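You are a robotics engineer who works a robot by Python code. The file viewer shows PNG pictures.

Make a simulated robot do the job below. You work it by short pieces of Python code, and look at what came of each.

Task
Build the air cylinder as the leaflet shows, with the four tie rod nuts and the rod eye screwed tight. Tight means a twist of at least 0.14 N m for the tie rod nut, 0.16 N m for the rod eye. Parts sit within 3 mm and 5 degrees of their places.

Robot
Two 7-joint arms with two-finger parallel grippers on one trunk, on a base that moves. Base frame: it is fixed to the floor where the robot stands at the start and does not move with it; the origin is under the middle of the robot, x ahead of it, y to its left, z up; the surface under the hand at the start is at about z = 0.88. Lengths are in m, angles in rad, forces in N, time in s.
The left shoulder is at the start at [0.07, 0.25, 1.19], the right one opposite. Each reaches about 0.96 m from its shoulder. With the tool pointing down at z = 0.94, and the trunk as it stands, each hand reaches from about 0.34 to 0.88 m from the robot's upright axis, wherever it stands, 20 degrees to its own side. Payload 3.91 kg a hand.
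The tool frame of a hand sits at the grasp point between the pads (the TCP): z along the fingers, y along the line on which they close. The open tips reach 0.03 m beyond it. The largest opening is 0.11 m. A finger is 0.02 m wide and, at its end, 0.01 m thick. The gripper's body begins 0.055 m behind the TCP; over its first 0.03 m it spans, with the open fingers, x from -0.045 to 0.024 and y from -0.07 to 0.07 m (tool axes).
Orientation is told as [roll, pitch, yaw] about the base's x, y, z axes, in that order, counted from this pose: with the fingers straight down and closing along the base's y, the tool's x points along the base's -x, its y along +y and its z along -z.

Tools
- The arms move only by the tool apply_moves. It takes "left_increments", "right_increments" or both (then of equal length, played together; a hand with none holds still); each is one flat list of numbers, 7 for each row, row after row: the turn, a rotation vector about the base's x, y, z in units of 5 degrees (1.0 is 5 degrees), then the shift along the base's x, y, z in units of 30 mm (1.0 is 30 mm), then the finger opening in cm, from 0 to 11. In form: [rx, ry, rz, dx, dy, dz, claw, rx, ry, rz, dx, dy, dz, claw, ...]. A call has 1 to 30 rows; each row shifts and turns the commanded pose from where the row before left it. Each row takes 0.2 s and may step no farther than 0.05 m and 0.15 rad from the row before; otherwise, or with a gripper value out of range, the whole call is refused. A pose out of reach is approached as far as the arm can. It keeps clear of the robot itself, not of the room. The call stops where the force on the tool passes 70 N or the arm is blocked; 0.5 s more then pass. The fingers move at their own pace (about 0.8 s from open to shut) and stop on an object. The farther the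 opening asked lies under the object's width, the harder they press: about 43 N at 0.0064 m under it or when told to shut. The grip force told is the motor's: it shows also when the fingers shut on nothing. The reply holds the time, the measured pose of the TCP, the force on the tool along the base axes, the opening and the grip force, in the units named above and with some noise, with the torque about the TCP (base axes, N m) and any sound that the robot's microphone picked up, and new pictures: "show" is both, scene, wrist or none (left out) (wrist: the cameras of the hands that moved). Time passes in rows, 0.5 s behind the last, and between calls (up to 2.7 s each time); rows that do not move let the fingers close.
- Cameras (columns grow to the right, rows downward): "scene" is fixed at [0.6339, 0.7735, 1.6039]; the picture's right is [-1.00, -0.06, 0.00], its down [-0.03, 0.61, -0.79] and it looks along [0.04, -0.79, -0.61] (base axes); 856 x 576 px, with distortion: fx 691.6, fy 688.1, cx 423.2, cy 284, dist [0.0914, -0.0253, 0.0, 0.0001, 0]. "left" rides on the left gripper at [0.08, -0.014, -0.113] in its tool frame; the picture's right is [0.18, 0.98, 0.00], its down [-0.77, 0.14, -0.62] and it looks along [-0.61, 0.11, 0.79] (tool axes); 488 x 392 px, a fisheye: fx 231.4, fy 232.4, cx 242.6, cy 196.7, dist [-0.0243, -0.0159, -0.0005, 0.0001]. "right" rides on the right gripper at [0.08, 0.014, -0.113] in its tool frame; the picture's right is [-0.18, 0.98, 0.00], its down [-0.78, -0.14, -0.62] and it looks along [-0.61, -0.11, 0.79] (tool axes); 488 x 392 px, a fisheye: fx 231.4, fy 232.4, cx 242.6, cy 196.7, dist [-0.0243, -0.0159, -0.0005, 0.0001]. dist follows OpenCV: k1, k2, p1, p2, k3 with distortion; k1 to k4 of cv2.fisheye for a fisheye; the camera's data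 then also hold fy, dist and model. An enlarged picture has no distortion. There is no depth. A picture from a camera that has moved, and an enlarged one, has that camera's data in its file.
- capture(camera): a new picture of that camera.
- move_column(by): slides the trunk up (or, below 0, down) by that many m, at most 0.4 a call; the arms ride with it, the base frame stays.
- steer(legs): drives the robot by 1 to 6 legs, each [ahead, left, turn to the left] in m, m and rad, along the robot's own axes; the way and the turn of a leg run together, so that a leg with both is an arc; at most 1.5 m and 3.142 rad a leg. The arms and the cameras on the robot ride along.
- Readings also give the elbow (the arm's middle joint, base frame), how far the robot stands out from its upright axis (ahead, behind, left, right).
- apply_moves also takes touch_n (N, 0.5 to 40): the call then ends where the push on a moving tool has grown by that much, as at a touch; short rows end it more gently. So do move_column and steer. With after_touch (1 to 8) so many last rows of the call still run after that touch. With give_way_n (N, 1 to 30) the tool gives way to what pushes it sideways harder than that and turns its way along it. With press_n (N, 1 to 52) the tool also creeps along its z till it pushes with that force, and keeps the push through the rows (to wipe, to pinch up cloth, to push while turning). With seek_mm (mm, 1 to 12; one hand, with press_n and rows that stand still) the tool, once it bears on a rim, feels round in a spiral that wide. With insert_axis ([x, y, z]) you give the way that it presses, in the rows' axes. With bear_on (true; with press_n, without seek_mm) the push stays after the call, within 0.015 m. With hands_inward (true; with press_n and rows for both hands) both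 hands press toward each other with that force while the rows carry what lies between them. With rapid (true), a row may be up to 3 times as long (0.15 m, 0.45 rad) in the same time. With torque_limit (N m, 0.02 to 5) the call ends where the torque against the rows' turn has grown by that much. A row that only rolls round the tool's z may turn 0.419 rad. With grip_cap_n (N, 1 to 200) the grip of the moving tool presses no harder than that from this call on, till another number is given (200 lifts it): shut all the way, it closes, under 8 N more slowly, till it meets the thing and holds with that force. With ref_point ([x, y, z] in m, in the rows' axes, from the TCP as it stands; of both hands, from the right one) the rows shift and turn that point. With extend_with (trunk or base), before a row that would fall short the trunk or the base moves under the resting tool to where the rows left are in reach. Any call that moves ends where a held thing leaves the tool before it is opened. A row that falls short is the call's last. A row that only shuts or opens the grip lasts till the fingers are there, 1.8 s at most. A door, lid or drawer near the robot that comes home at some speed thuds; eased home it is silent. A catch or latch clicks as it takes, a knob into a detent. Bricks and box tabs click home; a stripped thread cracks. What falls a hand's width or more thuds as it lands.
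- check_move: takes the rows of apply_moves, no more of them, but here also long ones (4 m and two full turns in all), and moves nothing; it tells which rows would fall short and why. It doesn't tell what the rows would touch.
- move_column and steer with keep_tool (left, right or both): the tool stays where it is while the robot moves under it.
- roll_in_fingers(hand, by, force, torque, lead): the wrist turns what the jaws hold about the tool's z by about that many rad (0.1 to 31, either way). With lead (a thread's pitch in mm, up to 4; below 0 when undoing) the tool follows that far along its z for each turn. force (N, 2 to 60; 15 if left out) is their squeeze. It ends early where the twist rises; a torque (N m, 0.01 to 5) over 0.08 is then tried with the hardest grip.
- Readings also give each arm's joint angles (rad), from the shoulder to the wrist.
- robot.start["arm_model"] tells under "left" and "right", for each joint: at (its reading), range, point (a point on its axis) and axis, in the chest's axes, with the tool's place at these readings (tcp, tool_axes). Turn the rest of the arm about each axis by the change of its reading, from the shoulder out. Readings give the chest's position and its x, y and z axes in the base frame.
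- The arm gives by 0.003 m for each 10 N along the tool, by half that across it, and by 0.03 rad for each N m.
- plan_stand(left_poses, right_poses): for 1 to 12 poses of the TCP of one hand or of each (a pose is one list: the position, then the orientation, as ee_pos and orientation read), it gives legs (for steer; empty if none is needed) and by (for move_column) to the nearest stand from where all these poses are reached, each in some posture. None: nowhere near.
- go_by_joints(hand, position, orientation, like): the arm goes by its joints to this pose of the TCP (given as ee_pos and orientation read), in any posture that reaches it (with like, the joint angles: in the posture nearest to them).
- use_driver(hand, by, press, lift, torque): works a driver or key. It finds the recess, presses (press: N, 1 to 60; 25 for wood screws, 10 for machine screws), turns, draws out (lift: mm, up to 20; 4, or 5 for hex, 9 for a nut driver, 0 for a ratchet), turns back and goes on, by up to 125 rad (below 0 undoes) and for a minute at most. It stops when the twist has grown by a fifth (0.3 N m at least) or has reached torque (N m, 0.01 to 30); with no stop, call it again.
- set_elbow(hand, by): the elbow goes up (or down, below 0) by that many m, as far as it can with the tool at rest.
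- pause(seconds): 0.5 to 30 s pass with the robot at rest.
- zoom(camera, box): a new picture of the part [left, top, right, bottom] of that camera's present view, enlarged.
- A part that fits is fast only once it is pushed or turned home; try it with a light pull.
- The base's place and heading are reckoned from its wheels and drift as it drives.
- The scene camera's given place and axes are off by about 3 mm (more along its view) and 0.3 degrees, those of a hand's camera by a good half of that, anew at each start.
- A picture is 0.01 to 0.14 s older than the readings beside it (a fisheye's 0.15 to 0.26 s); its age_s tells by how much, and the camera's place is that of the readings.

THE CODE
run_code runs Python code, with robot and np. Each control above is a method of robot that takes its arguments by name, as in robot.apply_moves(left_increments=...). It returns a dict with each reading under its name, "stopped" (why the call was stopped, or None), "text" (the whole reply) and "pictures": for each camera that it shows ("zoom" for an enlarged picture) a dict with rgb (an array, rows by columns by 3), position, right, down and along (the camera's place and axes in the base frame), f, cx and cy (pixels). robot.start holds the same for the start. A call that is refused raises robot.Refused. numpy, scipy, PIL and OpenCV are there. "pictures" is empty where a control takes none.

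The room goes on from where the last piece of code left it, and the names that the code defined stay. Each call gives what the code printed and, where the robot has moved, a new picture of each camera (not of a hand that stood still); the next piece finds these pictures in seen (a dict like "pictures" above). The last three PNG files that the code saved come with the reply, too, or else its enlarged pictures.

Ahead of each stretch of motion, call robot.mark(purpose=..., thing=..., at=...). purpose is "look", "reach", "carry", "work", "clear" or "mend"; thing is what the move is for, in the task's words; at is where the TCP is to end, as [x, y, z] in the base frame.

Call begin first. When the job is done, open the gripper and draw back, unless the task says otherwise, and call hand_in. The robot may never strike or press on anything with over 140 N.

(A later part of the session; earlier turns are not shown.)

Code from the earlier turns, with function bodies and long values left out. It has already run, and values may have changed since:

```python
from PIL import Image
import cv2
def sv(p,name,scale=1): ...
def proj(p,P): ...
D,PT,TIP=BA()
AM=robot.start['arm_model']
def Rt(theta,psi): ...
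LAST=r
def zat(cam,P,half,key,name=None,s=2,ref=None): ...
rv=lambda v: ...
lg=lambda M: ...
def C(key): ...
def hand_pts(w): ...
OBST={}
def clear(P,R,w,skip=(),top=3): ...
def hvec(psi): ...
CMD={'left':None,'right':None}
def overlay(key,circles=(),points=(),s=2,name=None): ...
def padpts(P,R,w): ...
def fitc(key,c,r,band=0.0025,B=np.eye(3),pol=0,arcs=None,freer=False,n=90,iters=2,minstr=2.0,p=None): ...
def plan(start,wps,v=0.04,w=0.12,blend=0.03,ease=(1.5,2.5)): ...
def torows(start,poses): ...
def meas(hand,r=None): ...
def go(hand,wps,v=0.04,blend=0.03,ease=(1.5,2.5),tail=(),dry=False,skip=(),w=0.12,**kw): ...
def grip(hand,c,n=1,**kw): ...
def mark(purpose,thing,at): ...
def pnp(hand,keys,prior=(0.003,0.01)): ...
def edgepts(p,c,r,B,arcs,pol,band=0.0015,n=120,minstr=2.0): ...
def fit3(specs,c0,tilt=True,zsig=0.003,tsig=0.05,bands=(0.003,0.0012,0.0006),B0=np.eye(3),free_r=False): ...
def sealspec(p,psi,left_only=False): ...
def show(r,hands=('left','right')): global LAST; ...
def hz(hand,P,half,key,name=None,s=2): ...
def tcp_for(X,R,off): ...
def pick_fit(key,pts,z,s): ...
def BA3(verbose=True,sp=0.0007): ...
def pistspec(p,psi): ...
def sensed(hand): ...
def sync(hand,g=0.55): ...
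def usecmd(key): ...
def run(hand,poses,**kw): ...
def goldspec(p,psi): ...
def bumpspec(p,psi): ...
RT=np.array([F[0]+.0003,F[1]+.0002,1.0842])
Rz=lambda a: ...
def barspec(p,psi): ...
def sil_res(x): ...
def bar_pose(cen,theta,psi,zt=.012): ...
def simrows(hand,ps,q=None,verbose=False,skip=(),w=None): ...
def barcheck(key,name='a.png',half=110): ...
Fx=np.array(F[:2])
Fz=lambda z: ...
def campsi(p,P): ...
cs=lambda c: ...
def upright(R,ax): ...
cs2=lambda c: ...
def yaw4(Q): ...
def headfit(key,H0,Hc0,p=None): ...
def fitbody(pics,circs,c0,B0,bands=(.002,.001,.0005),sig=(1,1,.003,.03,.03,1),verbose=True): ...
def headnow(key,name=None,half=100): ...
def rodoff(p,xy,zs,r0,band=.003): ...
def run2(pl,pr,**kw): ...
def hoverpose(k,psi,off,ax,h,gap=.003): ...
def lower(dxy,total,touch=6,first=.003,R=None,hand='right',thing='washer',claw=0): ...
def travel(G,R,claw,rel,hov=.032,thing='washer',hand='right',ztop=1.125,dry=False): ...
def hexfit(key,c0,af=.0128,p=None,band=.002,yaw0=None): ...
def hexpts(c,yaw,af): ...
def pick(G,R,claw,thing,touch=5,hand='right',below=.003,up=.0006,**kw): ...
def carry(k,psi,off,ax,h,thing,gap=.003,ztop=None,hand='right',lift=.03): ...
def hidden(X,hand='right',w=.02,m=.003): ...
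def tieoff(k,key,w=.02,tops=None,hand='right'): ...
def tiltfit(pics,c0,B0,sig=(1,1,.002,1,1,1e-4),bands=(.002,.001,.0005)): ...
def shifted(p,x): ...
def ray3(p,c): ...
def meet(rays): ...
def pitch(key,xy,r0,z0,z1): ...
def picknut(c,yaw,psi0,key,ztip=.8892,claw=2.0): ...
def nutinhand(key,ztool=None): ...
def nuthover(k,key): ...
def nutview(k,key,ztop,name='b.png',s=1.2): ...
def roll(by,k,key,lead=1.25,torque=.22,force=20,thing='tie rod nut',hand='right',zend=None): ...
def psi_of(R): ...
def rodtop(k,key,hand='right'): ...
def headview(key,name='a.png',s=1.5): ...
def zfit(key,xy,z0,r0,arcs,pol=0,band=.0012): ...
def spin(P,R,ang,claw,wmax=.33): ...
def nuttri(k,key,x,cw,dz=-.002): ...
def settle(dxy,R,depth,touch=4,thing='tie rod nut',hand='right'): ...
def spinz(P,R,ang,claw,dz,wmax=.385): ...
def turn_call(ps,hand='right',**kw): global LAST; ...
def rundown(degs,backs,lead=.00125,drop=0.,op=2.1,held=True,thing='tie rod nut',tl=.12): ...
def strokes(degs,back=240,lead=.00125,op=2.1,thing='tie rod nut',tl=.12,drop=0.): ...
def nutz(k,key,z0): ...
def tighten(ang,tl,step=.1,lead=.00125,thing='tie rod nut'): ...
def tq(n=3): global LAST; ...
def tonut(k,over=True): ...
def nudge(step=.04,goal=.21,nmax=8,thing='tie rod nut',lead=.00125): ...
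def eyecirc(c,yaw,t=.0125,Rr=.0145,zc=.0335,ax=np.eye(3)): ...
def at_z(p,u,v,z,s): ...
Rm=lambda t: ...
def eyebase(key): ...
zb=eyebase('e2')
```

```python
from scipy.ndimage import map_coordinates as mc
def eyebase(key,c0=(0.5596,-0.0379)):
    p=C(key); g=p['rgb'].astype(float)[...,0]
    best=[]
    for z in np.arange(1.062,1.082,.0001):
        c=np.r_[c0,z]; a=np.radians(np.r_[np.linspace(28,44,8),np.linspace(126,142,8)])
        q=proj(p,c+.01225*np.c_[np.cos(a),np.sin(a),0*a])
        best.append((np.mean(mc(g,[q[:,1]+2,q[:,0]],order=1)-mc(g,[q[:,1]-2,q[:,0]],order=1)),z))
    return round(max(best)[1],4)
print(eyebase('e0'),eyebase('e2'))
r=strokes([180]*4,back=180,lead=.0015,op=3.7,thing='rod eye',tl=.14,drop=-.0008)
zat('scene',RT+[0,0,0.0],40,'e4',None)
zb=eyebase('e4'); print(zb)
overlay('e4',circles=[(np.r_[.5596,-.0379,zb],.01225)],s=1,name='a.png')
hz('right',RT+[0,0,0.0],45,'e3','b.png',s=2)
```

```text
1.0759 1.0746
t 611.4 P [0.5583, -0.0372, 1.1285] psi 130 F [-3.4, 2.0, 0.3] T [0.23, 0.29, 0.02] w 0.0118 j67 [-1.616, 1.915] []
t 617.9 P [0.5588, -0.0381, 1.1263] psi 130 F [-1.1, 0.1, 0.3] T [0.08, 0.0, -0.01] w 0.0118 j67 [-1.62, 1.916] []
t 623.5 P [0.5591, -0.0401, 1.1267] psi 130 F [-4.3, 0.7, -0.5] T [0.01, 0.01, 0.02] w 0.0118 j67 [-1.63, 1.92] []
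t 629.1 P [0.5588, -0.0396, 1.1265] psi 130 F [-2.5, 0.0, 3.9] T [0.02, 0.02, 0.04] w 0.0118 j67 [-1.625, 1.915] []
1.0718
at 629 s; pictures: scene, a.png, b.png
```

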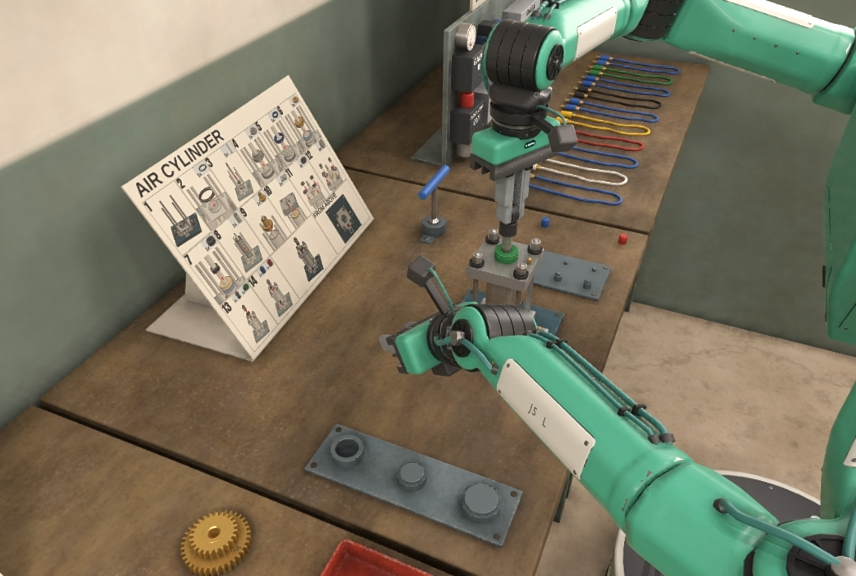

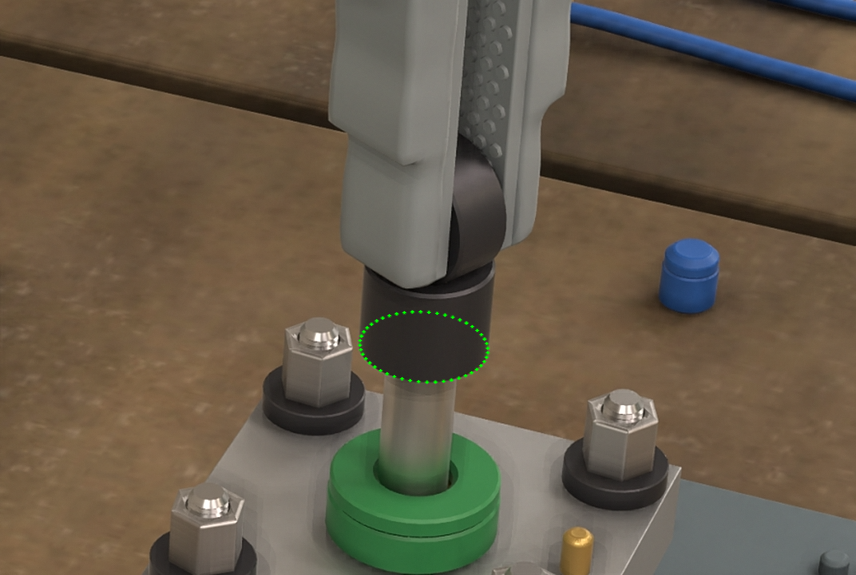

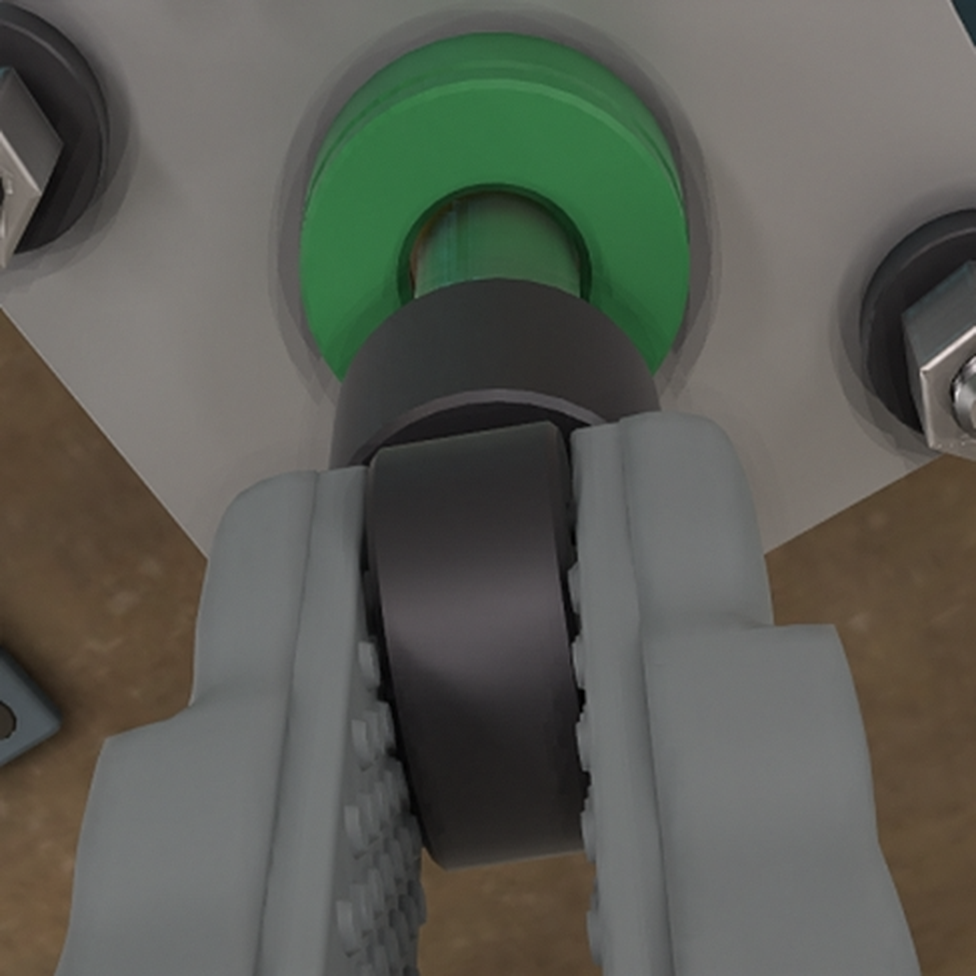

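```python
def regrip(back=180,op=3.7,dz=0.,thing='rod eye'):
    P,R=CMD['right']; mark('work',thing,P+[0,0,dz]); ps=[(P,R,op)]+spinz(P,R,np.radians(back),op,dz); P,R=ps[-1][:2]
    return turn_call(ps+[(P,R,0)])
def eyez(key='e4'):
    zat('scene',RT,40,key,None); zb=eyebase(key); print('eye base',zb); return zb
r=strokes([180],back=180,lead=.0015,op=3.7,thing='rod eye',tl=.14)
z1=eyez()
if abs(r['right_torque'][2])<.12:
    regrip(); r=tighten(np.pi,.14,step=.105,lead=.0015,thing='rod eye'); zb=eyez()
overlay('e4',circles=[(np.r_[.5596,-.0379,zb],.01225)],s=1,name='a.png')
```

```text
t 635.8 P [0.5584, -0.038, 1.1249] psi 130 F [-2.6, 1.5, 0.5] T [0.07, 0.19, 0.02] w 0.0118 j67 [-1.627, 1.922] []
eye base 1.071
t 639.1 P [0.5583, -0.0383, 1.1252] psi -50 F [-1.3, 0.4, 0.7] T [-0.01, 0.02, -0.04] w 0.0118 j67 [-1.742, -1.197] []
t 645.5 P [0.5586, -0.0383, 1.1251] psi 130 F [-0.9, 1.3, 0.4] T [0.17, 0.1, 0.02] w 0.0118 j67 [-1.635, 1.922] []
turned deg 180
eye base 1.0709
at 645 s; pictures: scene, a.png
```

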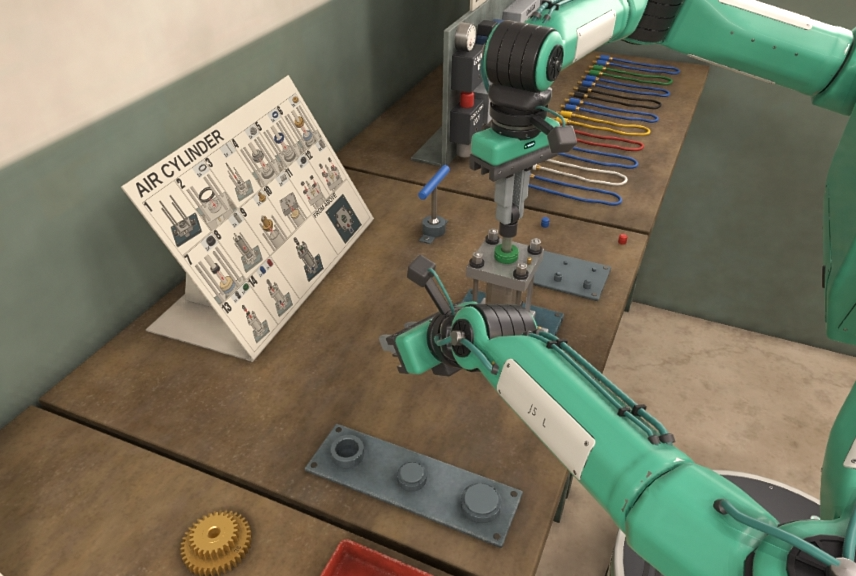

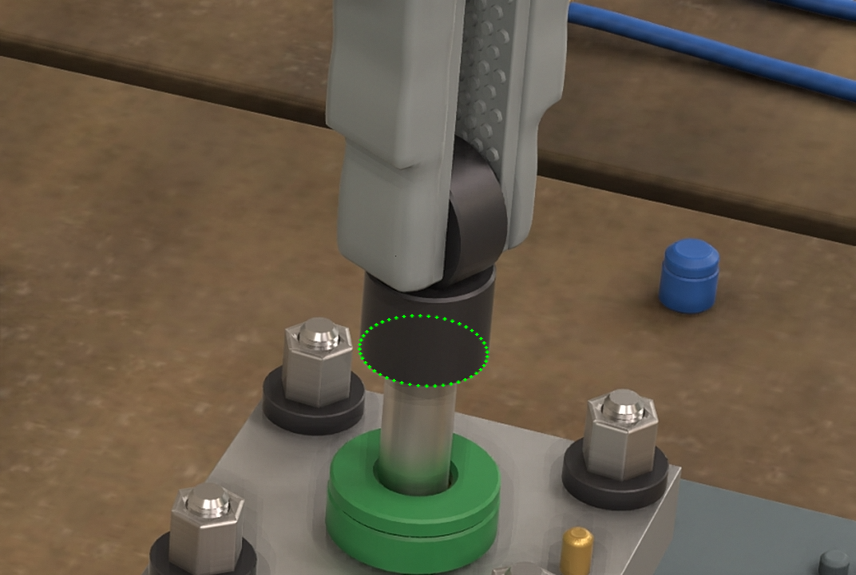

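```python
hz('right',Fz(1.05),40,'e5',None)
def unwrap(key,z0=1.043,z1=1.064,r_=.00665,c=(0.5594,-0.0379)):
    p=C(key); d=p['position'][:2]-np.array(c); a0=np.arctan2(d[1],d[0])
    A=a0+np.radians(np.linspace(-75,75,300)); Zs=np.linspace(z1,z0,200)
    AA,ZZ=np.meshgrid(A,Zs); X=np.c_[c[0]+r_*np.cos(AA).ravel(),c[1]+r_*np.sin(AA).ravel(),ZZ.ravel()]
    q=proj(p,X); im=np.stack([mc(p['rgb'][...,k].astype(float),[q[:,1],q[:,0]],order=1).reshape(200,300) for k in range(3)],2)
    return im
def enh(im):
    g=im.mean(2); g=cv2.GaussianBlur(g,(0,0),sigmaX=1,sigmaY=6); g=g-cv2.GaussianBlur(g,(0,0),sigmaX=14,sigmaY=6); return np.repeat(np.clip(128+g*18,0,255)[...,None],3,2)
rows=[]
for ks in (['e1','e3','e5'],['e0','e2','e4']):
    U=[unwrap(k) for k in ks]; rows+= [np.hstack(U),np.hstack([enh(u) for u in U])]
Image.fromarray(np.vstack(rows).astype(np.uint8)).save('a.png')
sv(C('e5'),'b.png',2)
```

```text
at 645 s; pictures: a.png, b.png
```

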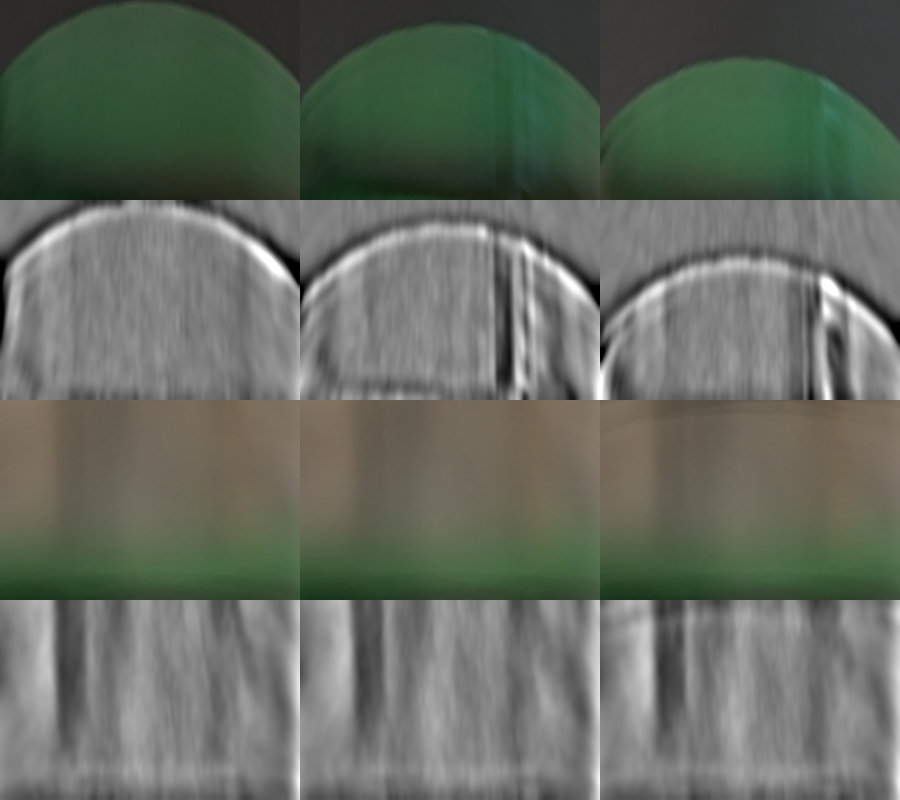

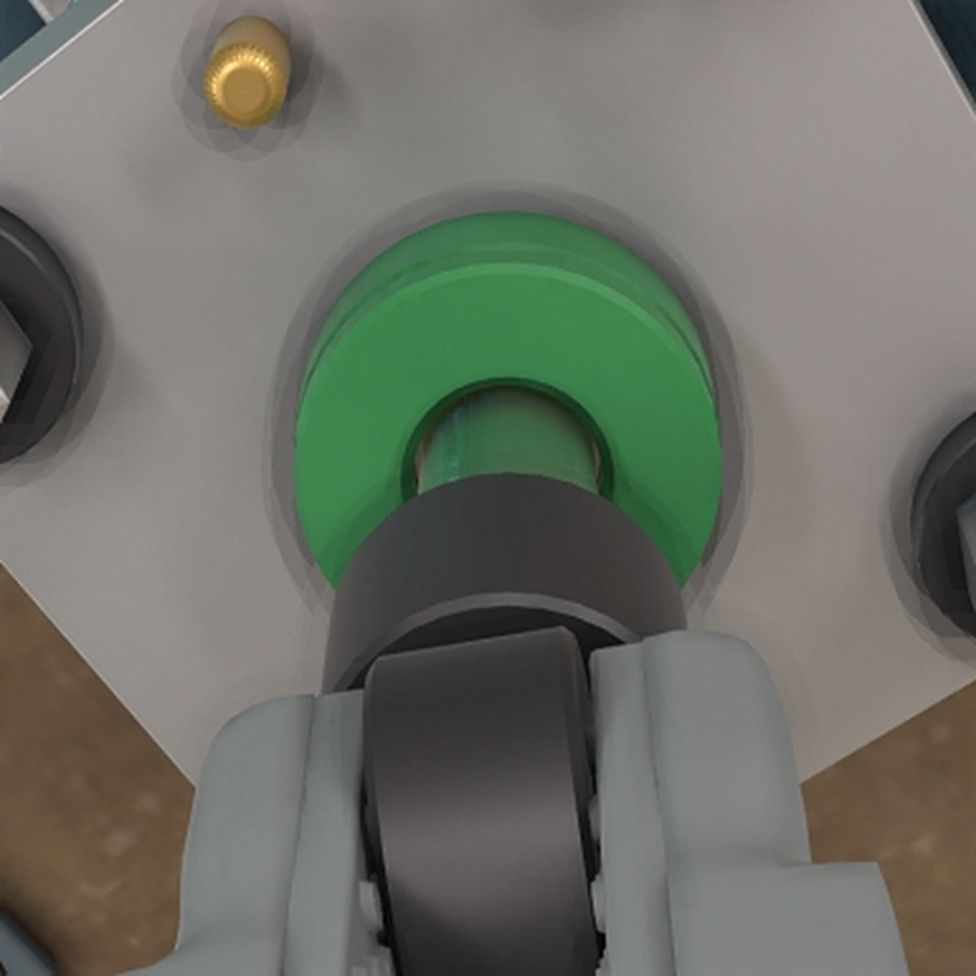

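```python
regrip(); r=tighten(np.pi,.14,step=.105,lead=.0015,thing='rod eye'); zb=eyez('e6')
overlay('e6',circles=[(np.r_[.5596,-.0379,zb],.01225)],s=1,name='a.png')
hz('right',Fz(1.05),40,'e7','b.png',s=2)
```

```text
t 648.8 P [0.5595, -0.0391, 1.1243] psi -50 F [-0.4, -0.5, -0.4] T [0.05, 0.04, 0.06] w 0.0118 j67 [-1.742, -1.194] []
t 655.2 P [0.5598, -0.0388, 1.1244] psi 130 F [-3.0, 0.8, 0.7] T [0.2, 0.15, 0.04] w 0.0118 j67 [-1.637, 1.925] []
turned deg 180
eye base 1.0708
at 655 s; pictures: scene, a.png, b.png
```

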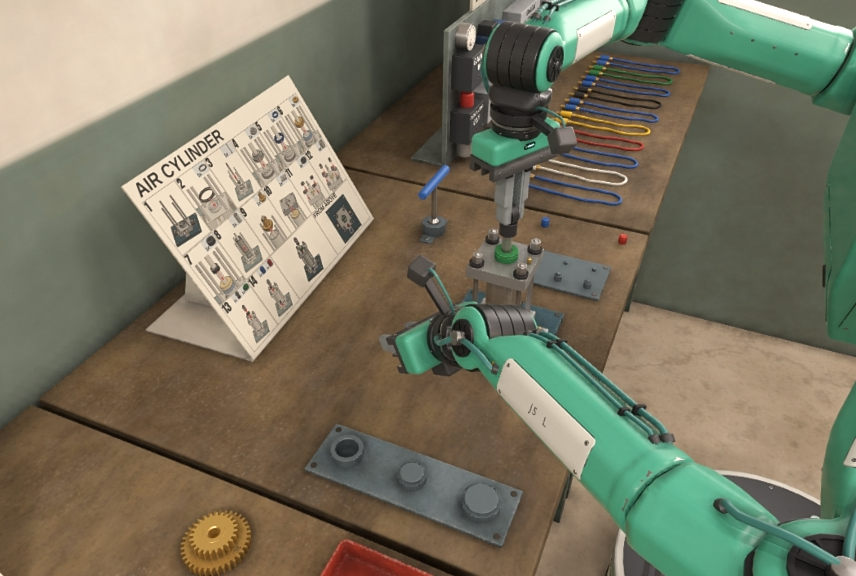

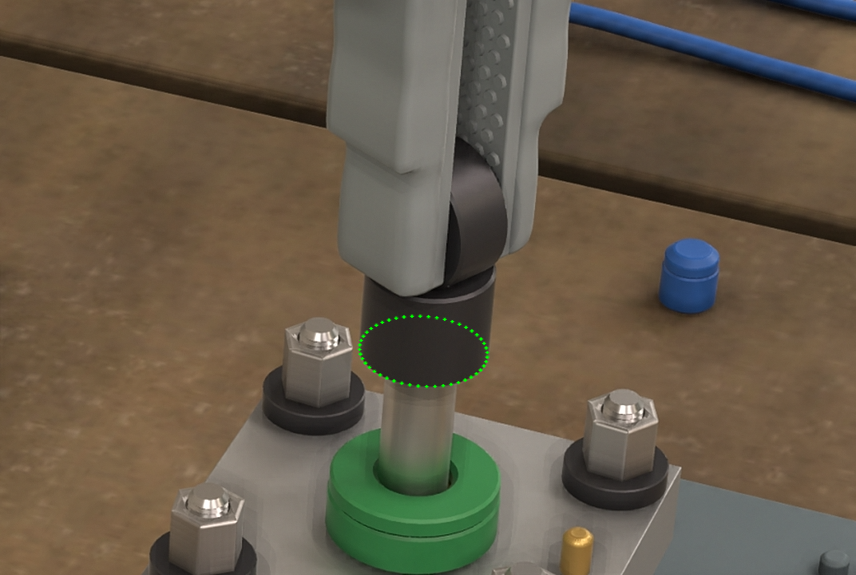

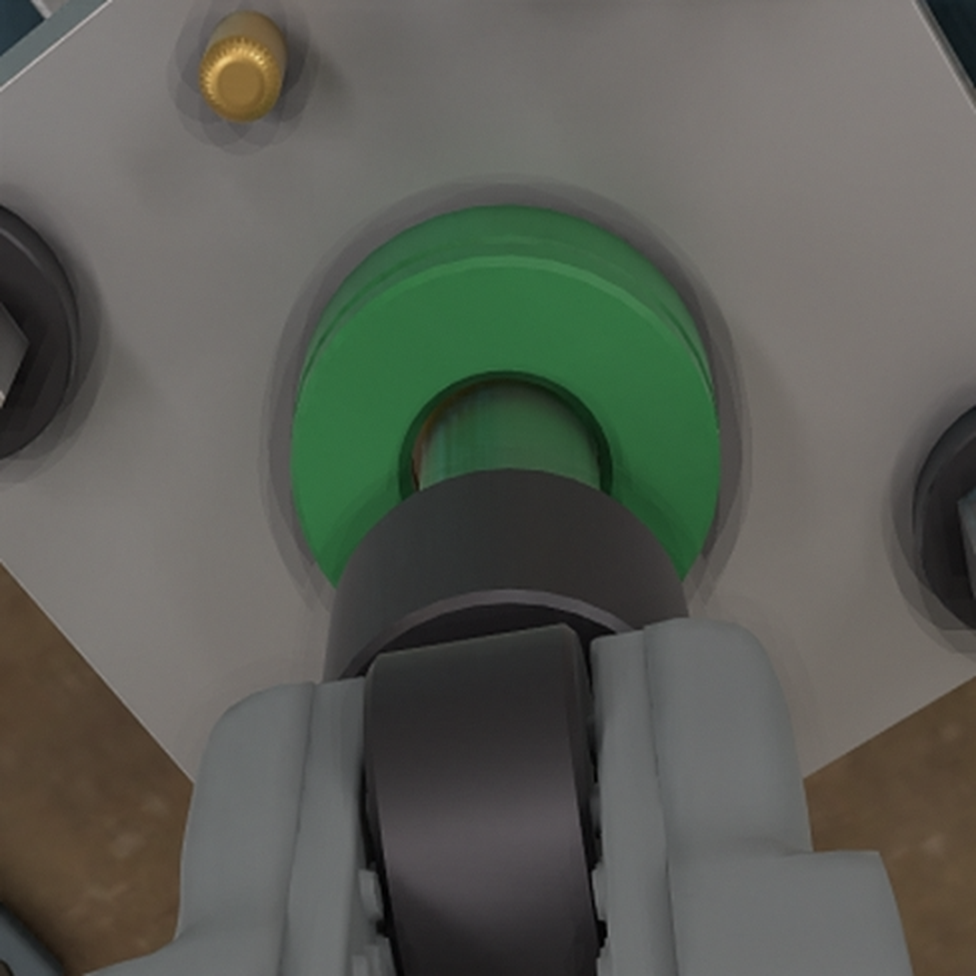

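```python
print(OBST)
print({k:np.round(v,4) for k,v in PT.items() if k[0] in 'tp'})
print(CMD['left'][0],psi_of(CMD['left'][1]))
```

```text
{'tFL': (np.float64(0.6000387513487704), np.float64(-0.020031176691301535), 0.0075, 1.0494), 'tFR': (np.float64(0.5767817058789508), np.float64(-0.07952745626747722), 0.0075, 1.0494), 'tNL': (np.float64(0.5407973769086795), np.float64(0.003131131943932742), 0.0075, 1.0494), 'tNR': (np.float64(0.5174335534781166), np.float64(-0.05607678188447785), 0.0075, 1.0494), 'rod': (np.float64(0.5587628469036293), np.float64(-0.038126070724830964), 0.007, 1.084), 'cup': (np.float64(0.7607309918186425), np.float64(0.20366316909374932), 0.021, 0.9), 'sealped': (np.float64(0.5933645424014395), np.float64(0.2693159361789544), 0.024, 0.901), 'bluecap': (np.float64(0.45977538008438124), np.float64(-0.3537937576644015), 0.008, 0.898), 'red': (np.float64(0.32614503599618455), np.float64(-0.30329735777648825), 0.008, 0.898), 'drv': (0.668, -0.327, 0.02, 0.905), 'drv1': (0.688, -0.278, 0.008, 0.995), 'drv2': (0.668, -0.327, 0.008, 0.995), 'drv3': (0.648, -0.376, 0.008, 0.995), 'rt1': (0.612, 0.39, 0.015, 0.912), 'rt2': (0.67, 0.365, 0.015, 0.912), 'rt3': (0.73, 0.345, 0.015, 0.912), 'cap': (np.float64(0.5586566279146412), np.float64(-0.03752402318226475), 0.045, 0.9135), 'pegW': (np.float64(0.4555004223226247), np.float64(-0.17879054889237594), 0.0065, 0.9016), 'pegN': (np.float64(0.4091243739103324), np.float64(-0.16052008115687466), 0.0065, 0.9016), 'pegF': (np.float64(0.547492263602777), np.float64(-0.21675393003364476), 0.0068, 0.9016), 'blueped': (np.float64(0.6774045882842986), np.float64(0.23658432684398262), 0.018, 0.9), 'leaf0': (np.float64(0.9257), np.float64(0.033), 0.004, np.float64(0.885)), 'leaf1': (np.float64(0.9389727272727273), np.float64(0.028636363636363637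), 0.004, np.float64(0.9088181818181819)), 'leaf2': (np.float64(0.9522454545454545), np.float64(0.024272727272727272), 0.004, np.float64(0.9326363636363636)), 'leaf3': (np.float64(0.9655181818181818), np.float64(0.01990909090909091), 0.004, np.float64(0.9564545454545454)), 'leaf4': (np.float64(0.978790909090909), np.float64(0.015545454545454546), 0.004, np.float64(0.9802727272727273)), 'leaf5': (np.float64(0.9920636363636364), np.float64(0.011181818181818182), 0.004, np.float64(1.0040909090909091)), 'leaf6': (np.float64(1.0053363636363637), np.float64(0.0068181818181818205), 0.004, np.float64(1.0279090909090909)), 'leaf7': (np.float64(1.0186090909090908), np.float64(0.0024545454545454558), 0.004, np.float64(1.0517272727272728)), 'leaf8': (np.float64(1.0318818181818181), np.float64(-0.001909090909090909), 0.004, np.float64(1.0755454545454546)), 'leaf9': (np.float64(1.0451545454545454), np.float64(-0.006272727272727277), 0.004, np.float64(1.0993636363636363)), 'leaf10': (np.float64(1.0584272727272728), np.float64(-0.010636363636363638), 0.004, np.float64(1.1231818181818183)), 'leaf11': (np.float64(1.0716999999999999), np.float64(-0.015), 0.004, np.float64(1.147)), 'barrel': (np.float64(0.5587628469036293), np.float64(-0.038126070724830964), 0.0247, 1.006), 'bushF': (np.float64(0.5587628469036293), np.float64(-0.038126070724830964), 0.025, 1.0115), 'headon': (np.float64(0.5587628469036293), np.float64(-0.038126070724830964), 0.058, 1.0287), 'hpin': (np.float64(0.5271178098757383), np.float64(-0.025692582416902074), 0.003, 1.037), 'watFL': (np.float64(0.6000387513487704), np.float64(-0.020031176691301535), 0.0103, 1.034), 'watFR': (np.float64(0.5767817058789508), np.float64(-0.07952745626747722), 0.0103, 1.034), 'watNR': (np.float64(0.5174335534781166), np.float64(-0.05607678188447785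), 0.0103, 1.034), 'watNL': (np.float64(0.5407973769086795), np.float64(0.003131131943932742), 0.0103, 1.034), 'peg3': (np.float64(0.5002269415444845), np.float64(-0.1989876802917769), 0.0068, 0.9), 'wiper': (np.float64(0.5587628469036293), np.float64(-0.038126070724830964), 0.0168, 1.045)}
{'pFL': array([0.6506, 0.0018, 0.8922]), 'pNL': array([0.519 , 0.0535, 0.8922]), 'pNR': array([ 0.4672, -0.0781,  0.8922]), 'pin': array([ 0.503 , -0.0163,  0.9184]), 'tFL': array([ 0.6   , -0.02  ,  1.0488]), 'tFR': array([ 0.5768, -0.0795,  1.0488]), 'tNL': array([0.5408, 0.0031, 1.0488]), 'tNR': array([ 0.5174, -0.0561,  1.0488]), 'trFR': array([ 0.5387, -0.283 ,  0.886 ]), 'pegW': array([ 0.4552, -0.1796,  0.8993]), 'pegF': array([ 0.5476, -0.216 ,  0.8984]), 'pist': array([ 0.597 , -0.2904,  0.8957]), 'trFL': array([ 0.5687, -0.2069,  0.8858]), 'trNR': array([ 0.3701, -0.2164,  0.8859]), 'trNL': array([ 0.3998, -0.1405,  0.886 ]), 'pegN': array([ 0.4089, -0.1612,  0.8987]), 't2NR': array([0.5542, 0.2518, 0.886 ]), 't2NL': array([0.5768, 0.3093, 0.886 ]), 't2FL': array([0.8011, 0.2207, 0.8859]), 'pFR': array([ 0.5988, -0.1299,  0.8922])}
[0.6905 0.1008 1.0002] -49.749709344841484
at 655 s; pictures: none, as the robot has not moved
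```

```python
for j in robot.start['arm_model']['left']['joints'] if 'joints' in robot.start['arm_model']['left'] else []: print(j['range'])
OBST['wiper']=(*Fx,.0168,1.042)
for k in ('tFL','tFR','tNL','tNR'):
    OBST[k]=(*PT[k][:2],.004,1.0488); OBST['nut'+k]=(*PT[k][:2],.0075,1.0457)
RC=np.array([.5593,-.0379])
def holdpose(th,hd,zc=1.0558,dep=.021):
    R=Rt(th,hd); return np.r_[RC,zc]-dep*R[:,2],R
def eyegap(P,R,w,zb=1.0708):
    W=np.vstack([P+p@R.T for p in hand_pts(w).values()]); dr=np.hypot(*(W[:,:2]-RC).T)-.01225; dz=zb-W[:,2]
    return round(1e3*np.where((dr>0)&(dz>0),np.hypot(dr,dz),np.maximum(dr,dz)).min(),1)
qL=np.array(LAST['left_joint angles'])
for hd in (-50,-58,-66,-75,-85,-95,-105):
  for th in (78,82):
    G,R=holdpose(th,hd); H=G-.04*R[:,2]
    P0,R0_=CMD['left']
    ps=plan((P0,R0_,3.),[(np.r_[(P0[:2]+H[:2])/2+[0,.01],1.075],rv(.5*lg(R@R0_.T))@R0_,3.),(H,R,3.),(G,R,3.)],v=.03)
    print(hd,th,clear(G,R,.0133,skip=('rod',),top=3),eyegap(G,R,.0133),end=' ')
    simrows('left',ps,q=qL,skip=('rod',))
```

```text
-50 78 [(1.7, 'tips', 'wiper'), (4.1, 'fing', 'tNL'), (6.4, 'fing', 'nuttNL')] 2.0 rows 11 max err 0.0002 max step 0.20 min|j6| 0.50 arm (109, 'headon', 10) hand ((1.7, 'tips', 'wiper'), 10) end [ 1.06  1.16 -1.35  2.45 -0.02 -0.77 -1.78] [0.43 0.49 1.11]
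-50 82 [(1.6, 'fing', 'tNL'), (2.1, 'tips', 'wiper'), (4.1, 'fing', 'nuttNL')] 3.0 rows 11 max err 0.0001 max step 0.23 min|j6| 0.48 arm (106, 'headon', 10) hand ((1.6, 'fing', 'tNL'), 9) end [ 0.99  1.16 -1.32  2.44 -0.18 -0.75 -1.7 ] [0.42 0.49 1.1 ]
-58 78 [(1.7, 'tips', 'wiper'), (4.5, 'fing', 'tNL'), (6.6, 'fing', 'nuttNL')] 2.0 rows 11 max err 0.0001 max step 0.23 min|j6| 0.43 arm (109, 'nuttNL', 10) hand ((1.7, 'tips', 'wiper'), 10) end [ 1.05  1.22 -1.32  2.4   0.07 -0.54 -1.87] [0.41 0.51 1.12]
-58 82 [(1.6, 'fing', 'tNL'), (2.1, 'tips', 'wiper'), (4.3, 'fing', 'nuttNL')] 3.0 rows 11 max err 0.0001 max step 0.28 min|j6| 0.39 arm (106, 'headon', 10) hand ((2.1, 'tips', 'wiper'), 10) end [ 0.96  1.21 -1.27  2.39 -0.12 -0.51 -1.75] [0.41 0.51 1.11]
-66 78 [(1.7, 'tips', 'wiper'), (5.7, 'fing', 'tNL'), (7.2, 'fing', 'nuttNL')] 2.0 rows 10 max err 0.0002 max step 0.29 min|j6| 0.26 arm (108, 'nuttNL', 9) hand ((1.7, 'tips', 'wiper'), 9) end [ 1.04  1.25 -1.29  2.34  0.27 -0.32 -2.08] [0.4  0.51 1.12]
-66 82 [(2.1, 'tips', 'wiper'), (3.3, 'fing', 'tNL'), (4.7, 'fing', 'nuttNL')] 3.0 rows 10 max err 0.0001 max step 0.36 min|j6| 0.22 arm (106, 'headon', 9) hand ((2.1, 'tips', 'wiper'), 9) end [ 0.9   1.24 -1.18  2.33  0.06 -0.28 -1.93] [0.4  0.51 1.11]
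-75 78 [(1.7, 'tips', 'wiper'), (4.5, 'fing', 'tNL'), (6.6, 'fing', 'nuttNL')] 2.0 rows 10 max err 0.0003 max step 0.53 min|j6| 0.00 arm (109, 'nuttNL', 9) hand ((1.7, 'tips', 'wiper'), 9) end [ 1.15  1.27 -1.39  2.26  1.02 -0.12 -2.82] [0.41 0.52 1.14]
-75 82 [(1.6, 'fing', 'tNL'), (2.1, 'tips', 'wiper'), (4.3, 'fing', 'nuttNL')] 3.0 rows 10 max err 0.0002 max step 0.50 min|j6| 0.01 arm (106, 'headon', 9) hand ((2.1, 'tips', 'wiper'), 9) end [ 0.92  1.25 -1.17  2.25  1.11 -0.09 -2.97] [0.4  0.52 1.11]
-85 78 [(1.7, 'tips', 'wiper'), (3.9, 'fing', 'tNL'), (6.3, 'fing', 'nuttNL')] 2.0 rows 10 max err 0.0237 max step 1.25 min|j6| 0.02 arm (110, 'headon', 9) hand ((1.7, 'tips', 'wiper'), 9) end [ 1.8   1.22 -2.11  2.16  0.38  0.21 -2.12] [0.43 0.5  1.22]
-85 82 [(1.4, 'fing', 'tNL'), (2.1, 'tips', 'wiper'), (3.9, 'fing', 'nuttNL')] 3.0 rows 10 max err 0.0140 max step 1.48 min|j6| 0.06 arm (106, 'headon', 9) hand ((1.4, 'fing', 'tNL'), 9) end [ 1.56  1.25 -1.87  2.15  0.35  0.23 -2.14] [0.42 0.51 1.18]
-95 78 [(1.7, 'tips', 'wiper'), (3.2, 'fing', 'tNL'), (5.7, 'fing', 'nuttNL')] 2.0 rows 11 max err 0.0442 max step 1.51 min|j6| 0.02 arm (110, 'headon', 10) hand ((1.7, 'tips', 'wiper'), 10) end [ 1.84  1.17 -2.16  2.05  0.19  0.44 -1.94] [0.44 0.49 1.23]
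-95 82 [(1.0, 'fing', 'tNL'), (2.1, 'tips', 'wiper'), (3.4, 'fing', 'nuttNL')] 3.0 rows 11 max err 0.0292 max step 1.56 min|j6| 0.05 arm (106, 'headon', 10) hand ((0.9, 'fing', 'tNL'), 10) end [ 1.74  1.18 -2.07  2.04  0.27  0.47 -2.05] [0.44 0.49 1.21]
-105 78 [(1.7, 'tips', 'wiper'), (4.6, 'fing', 'tNL'), (5.4, 'fing', 'nuttNL')] 2.0 rows 12 max err 0.0578 max step 1.51 min|j6| 0.02 arm (110, 'headon', 11) hand ((1.7, 'tips', 'wiper'), 11) end [ 1.88  1.09 -2.21  1.94  0.16  0.67 -1.94] [0.46 0.47 1.24]
-105 82 [(2.1, 'tips', 'wiper'), (3.4, 'fing', 'tNL'), (3.5, 'fing', 'nuttNL')] 3.0 rows 12 max err 0.0390 max step 1.59 min|j6| 0.05 arm (106, 'headon', 11) hand ((0.3, 'fing', 'tNL'), 10) end [ 1.79  1.11 -2.14  1.93  0.21  0.69 -2.  ] [0.46 0.47 1.22]
at 655 s; pictures: none, as the robot has not moved
```

```python
from scipy.spatial import cKDTree
GL,RL=holdpose(80,-58,1.0563); HL=GL-.034*RL[:,2]+[0,0,.001]
P0,R0_=CMD['left']; Rm=lambda t: rv(t*lg(RL@R0_.T))@R0_
pl=plan((P0,R0_,3.),[(np.array([.62,.082,1.075]),Rm(.5),3.),(HL-.03*RL[:,2]+[0.008,0.004,.006],RL,3.,.02),(HL,RL,3.,.015)],v=.028,blend=.035)
Pr,Rr=CMD['right']; pr=[(Pr,Rr,3.7)]*3+spinz(Pr,Rr,np.pi,3.7,.0006)
print(AM['left']['range']); simrows('left',pl,verbose=True)
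def handgap(a,b):
    A=np.vstack([a[0]+p@a[1].T for p in hand_pts(max(a[2]/100,.012)).values()]); B=np.vstack([b[0]+p@b[1].T for p in hand_pts(max(b[2]/100,.012)).values()])
    return round(1e3*cKDTree(A).query(B)[0].min(),1)
n=max(len(pl),len(pr)); print(len(pl),len(pr),[handgap(pl[min(i,len(pl)-1)],pr[min(max(i-2,0),len(pr)-1)]) for i in range(n+2)])
print([(ps_,handgap((GL,RL,0),(Pr,Rt(0,ps_),3.7))) for ps_ in range(20,-261,-20)])
```

```text
[[-1.15192, 2.96706], [-0.40143, 2.56563], [-2.56563, 2.56563], [0.03491, 2.51327], [-2.86234, 2.86234], [-2.00713, 2.00713], [-3.00197, 3.00197]]
0 [ 1.33  1.34 -1.52  2.04  1.09 -0.49 -2.72] [0.39 0.53 1.17] arm 158 sealped (90.7, 'rail', 'headon') e 0.0001
1 [ 1.33  1.37 -1.5   2.1   1.05 -0.46 -2.68] [0.38 0.54 1.17] arm 168 headon (83.8, 'fing', 'headon') e 0.0000
2 [ 1.32  1.41 -1.48  2.17  1.   -0.43 -2.62] [0.37 0.55 1.17] arm 173 headon (68.5, 'tips', 'headon') e 0.0000
3 [ 1.32  1.44 -1.46  2.23  0.92 -0.4  -2.54] [0.36 0.55 1.17] arm 178 nuttNL (53.8, 'tips', 'headon') e 0.0000
4 [ 1.29  1.45 -1.43  2.29  0.79 -0.37 -2.41] [0.35 0.56 1.18] arm 178 nuttNL (41.9, 'tips', 'headon') e 0.0000
5 [ 1.24  1.46 -1.41  2.34  0.61 -0.36 -2.26] [0.35 0.56 1.17] arm 176 nuttNL (33.7, 'tips', 'headon') e 0.0001
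6 [ 1.19  1.46 -1.38  2.38  0.42 -0.35 -2.09] [0.35 0.56 1.17] arm 173 nuttNL (30.0, 'tips', 'headon') e 0.0000
7 [ 1.12  1.46 -1.35  2.43  0.23 -0.36 -1.93] [0.35 0.56 1.17] arm 172 nuttNL (16.6, 'tips', 'nuttNL') e 0.0000
8 [ 1.06  1.45 -1.32  2.46  0.06 -0.39 -1.8 ] [0.35 0.56 1.16] arm 170 nuttNL (12.3, 'tips', 'tNL') e 0.0000
9 [ 1.02  1.42 -1.3   2.49 -0.06 -0.43 -1.72] [0.36 0.55 1.15] arm 165 nuttNL (13.0, 'tips', 'tNL') e 0.0000
10 [ 1.01  1.37 -1.31  2.48 -0.08 -0.46 -1.72] [0.37 0.54 1.14] arm 153 headon (11.3, 'tips', 'tNL') e 0.0000
11 [ 1.01  1.34 -1.31  2.47 -0.08 -0.48 -1.74] [0.38 0.53 1.14] arm 144 headon (8.4, 'tips', 'tNL') e 0.0002
12 [ 1.01  1.33 -1.31  2.46 -0.08 -0.49 -1.74] [0.38 0.53 1.13] arm 142 headon (7.5, 'tips', 'tNL') e 0.0000
rows 13 max err 0.0002 max step 0.19 min|j6| 0.35 arm (142, 'headon', 12) hand ((7.5, 'tips', 'tNL'), 12) end [ 1.01  1.33 -1.31  2.46 -0.08 -0.49 -1.74] [0.38 0.53 1.13]
13 13 [np.float64(107.1), np.float64(96.5), np.float64(92.5), np.float64(74.7), np.float64(58.4), np.float64(47.6), np.float64(35.5), np.float64(27.0), np.float64(23.5), np.float64(21.8), np.float64(19.5), np.float64(20.9), np.float64(22.6), np.float64(25.4), np.float64(24.3)]
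[(20, np.float64(21.1)), (0, np.float64(21.1)), (-20, np.float64(21.8)), (-40, np.float64(23.0)), (-60, np.float64(24.4)), (-80, np.float64(22.7)), (-100, np.float64(21.5)), (-120, np.float64(21.1)), (-140, np.float64(21.1)), (-160, np.float64(21.1)), (-180, np.float64(21.1)), (-200, np.float64(21.8)), (-220, np.float64(23.0)), (-240, np.float64(24.4)), (-260, np.float64(22.7))]
at 655 s; pictures: none, as the robot has not moved
```

```python
GL,RL=holdpose(80,-61,1.0563); HL=GL-.034*RL[:,2]+[0,0,.001]
Rm=lambda t: rv(t*lg(RL@R0_.T))@R0_
pl=plan((P0,R0_,3.),[(np.array([.62,.078,1.078]),Rm(.5),3.),(HL-.022*RL[:,2]+[0.012,0.005,.010],RL,3.,.02),(HL,RL,3.,.015)],v=.028,blend=.03)
simrows('left',pl)
mark('reach','piston rod',GL)
r=run2(pl,pr,show='both')
hz('left',Fz(1.052),48,'L0','a.png',s=2)
zat('scene',Fz(1.055),40,'L1','b.png',s=1)
```

```text
rows 13 max err 0.0001 max step 0.20 min|j6| 0.30 arm (142, 'headon', 12) hand ((9.2, 'tips', 'tNL'), 12) end [ 0.97  1.34 -1.26  2.44 -0.02 -0.39 -1.79] [0.38 0.54 1.13]
t 658.3 stopped: None
left [0.5323 0.0104 1.0664] [-0.003  1.394  2.082] F [-1.0, -0.2, -0.8] T [0.0, 0.0, 0.0] w 0.0304 g 0.1 
   q [0.991, 1.346, -1.26, 2.456, 0.016, -0.412, -1.82] el [0.3777, 0.5367, 1.1334]
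right [ 0.5598 -0.0384  1.1253] [-0.004  0.004  2.274] F [-0.3, 1.5, 0.0] T [0.01, -0.03, 0.01] w 0.0367 g 0.0 
   q [1.728, -0.077, -1.414, 1.332, 1.684, -1.744, -1.203] el [0.3616, -0.3462, 1.2509]
  >> left joints allow a turn about the tool's z of: [1.92, -6.283] | right joints allow a turn about the tool's z of: [4.189, -1.745]
   sync left [0.2 1.  0.2] [2.7 2.  6.7]
   sync right [ 0.2 -0.2  0.7] [-0.3 -2.9  5.4]
at 658 s; pictures: scene, right, left, a.png, b.png
```

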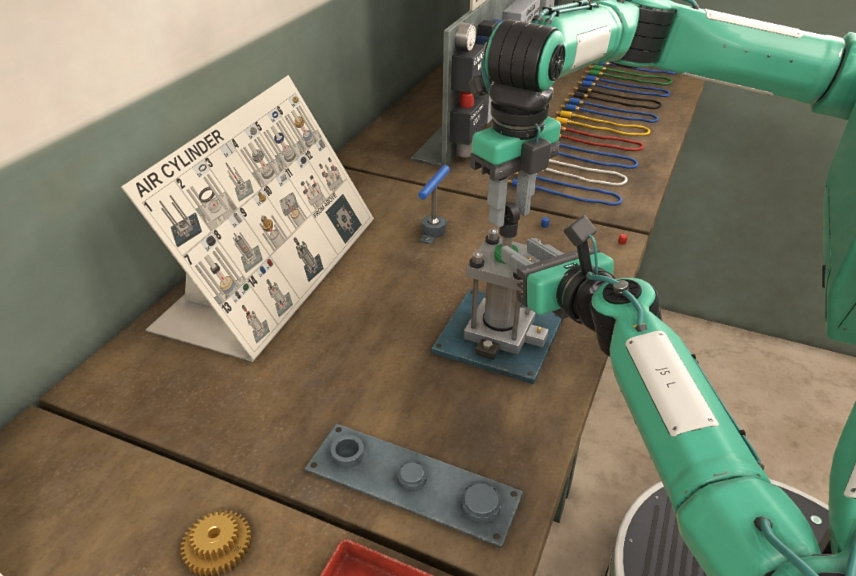

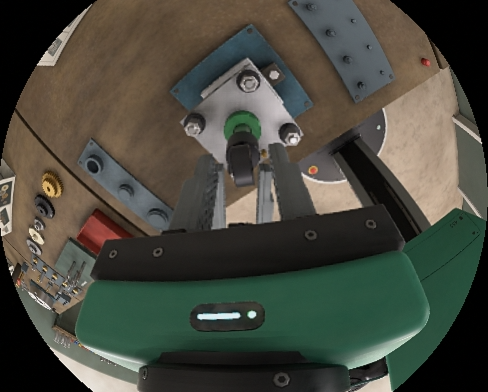

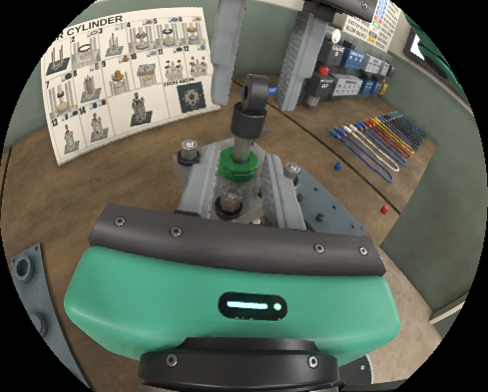

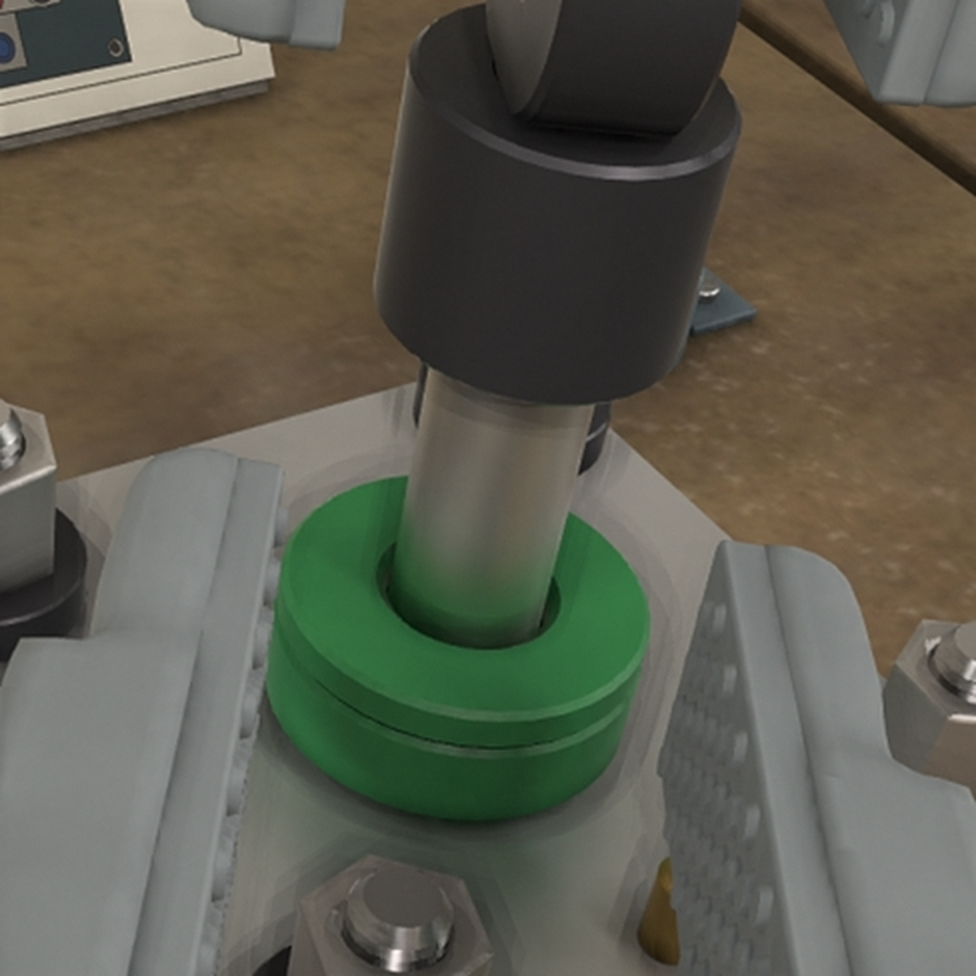

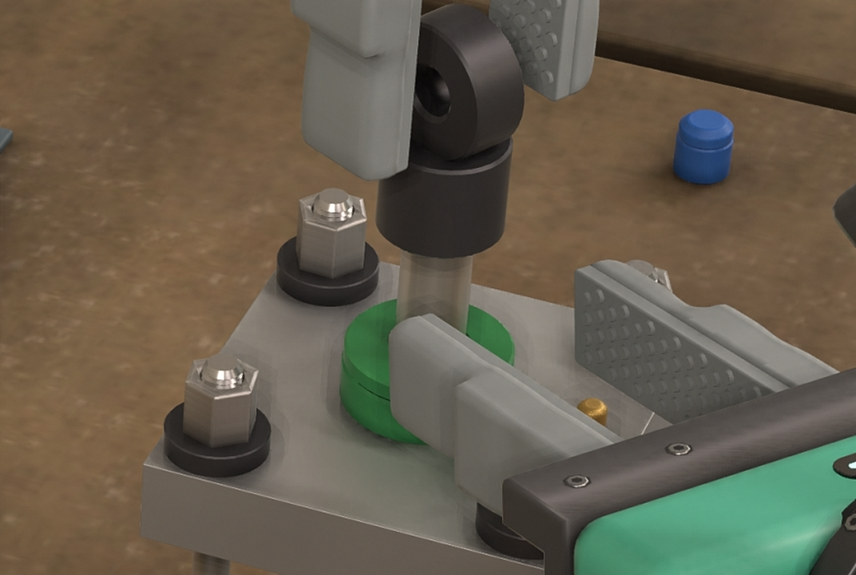

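```python
ims=[];A=[];b=[]
for n in ('tNL','tFL','tNR'):
    X=PT[n]; kk='Lq'+n; hz('left',X,14,kk); c,r_,res,m=fitc(kk,X,.00292,band=.002); p=C(kk)
    print(n,np.round((c-X)[:2]*1e3,2),round(r_*1e3,2),round(res,3),m,np.round((X-p['position'])[:2]/(X-p['position'])[2],2))
    ims.append(cv2.resize(overlay(kk,circles=[(c,r_)],s=1),(400,400)))
Image.fromarray(np.hstack(ims)).save('t.png')
overlay('L0',circles=[(Fz(1.042),.0160),(Fz(1.0287),.0166),(np.r_[RC,1.0708],.01225),(np.r_[RC,1.0901],.01225),(PT['tNL'],.0029)],points=padpts(*CMD['left'],.0304),s=2,name='a.png')
overlay('L1',circles=[(Fz(1.042),.0160),(np.r_[RC,1.0708],.01225)],points=padpts(*CMD['left'],.0304),s=2,name='b.png')
```

```text
tNL [ 0.47 -0.48] 3.38 0.089 66 [-0.37  0.84]
tFL [-2.01  0.37] 2.74 0.193 87 [-0.88  1.04]
tNR [-1.1  -0.63] 2.47 0.104 67 [-0.17  1.35]
at 658 s; pictures: t.png, a.png, b.png
```

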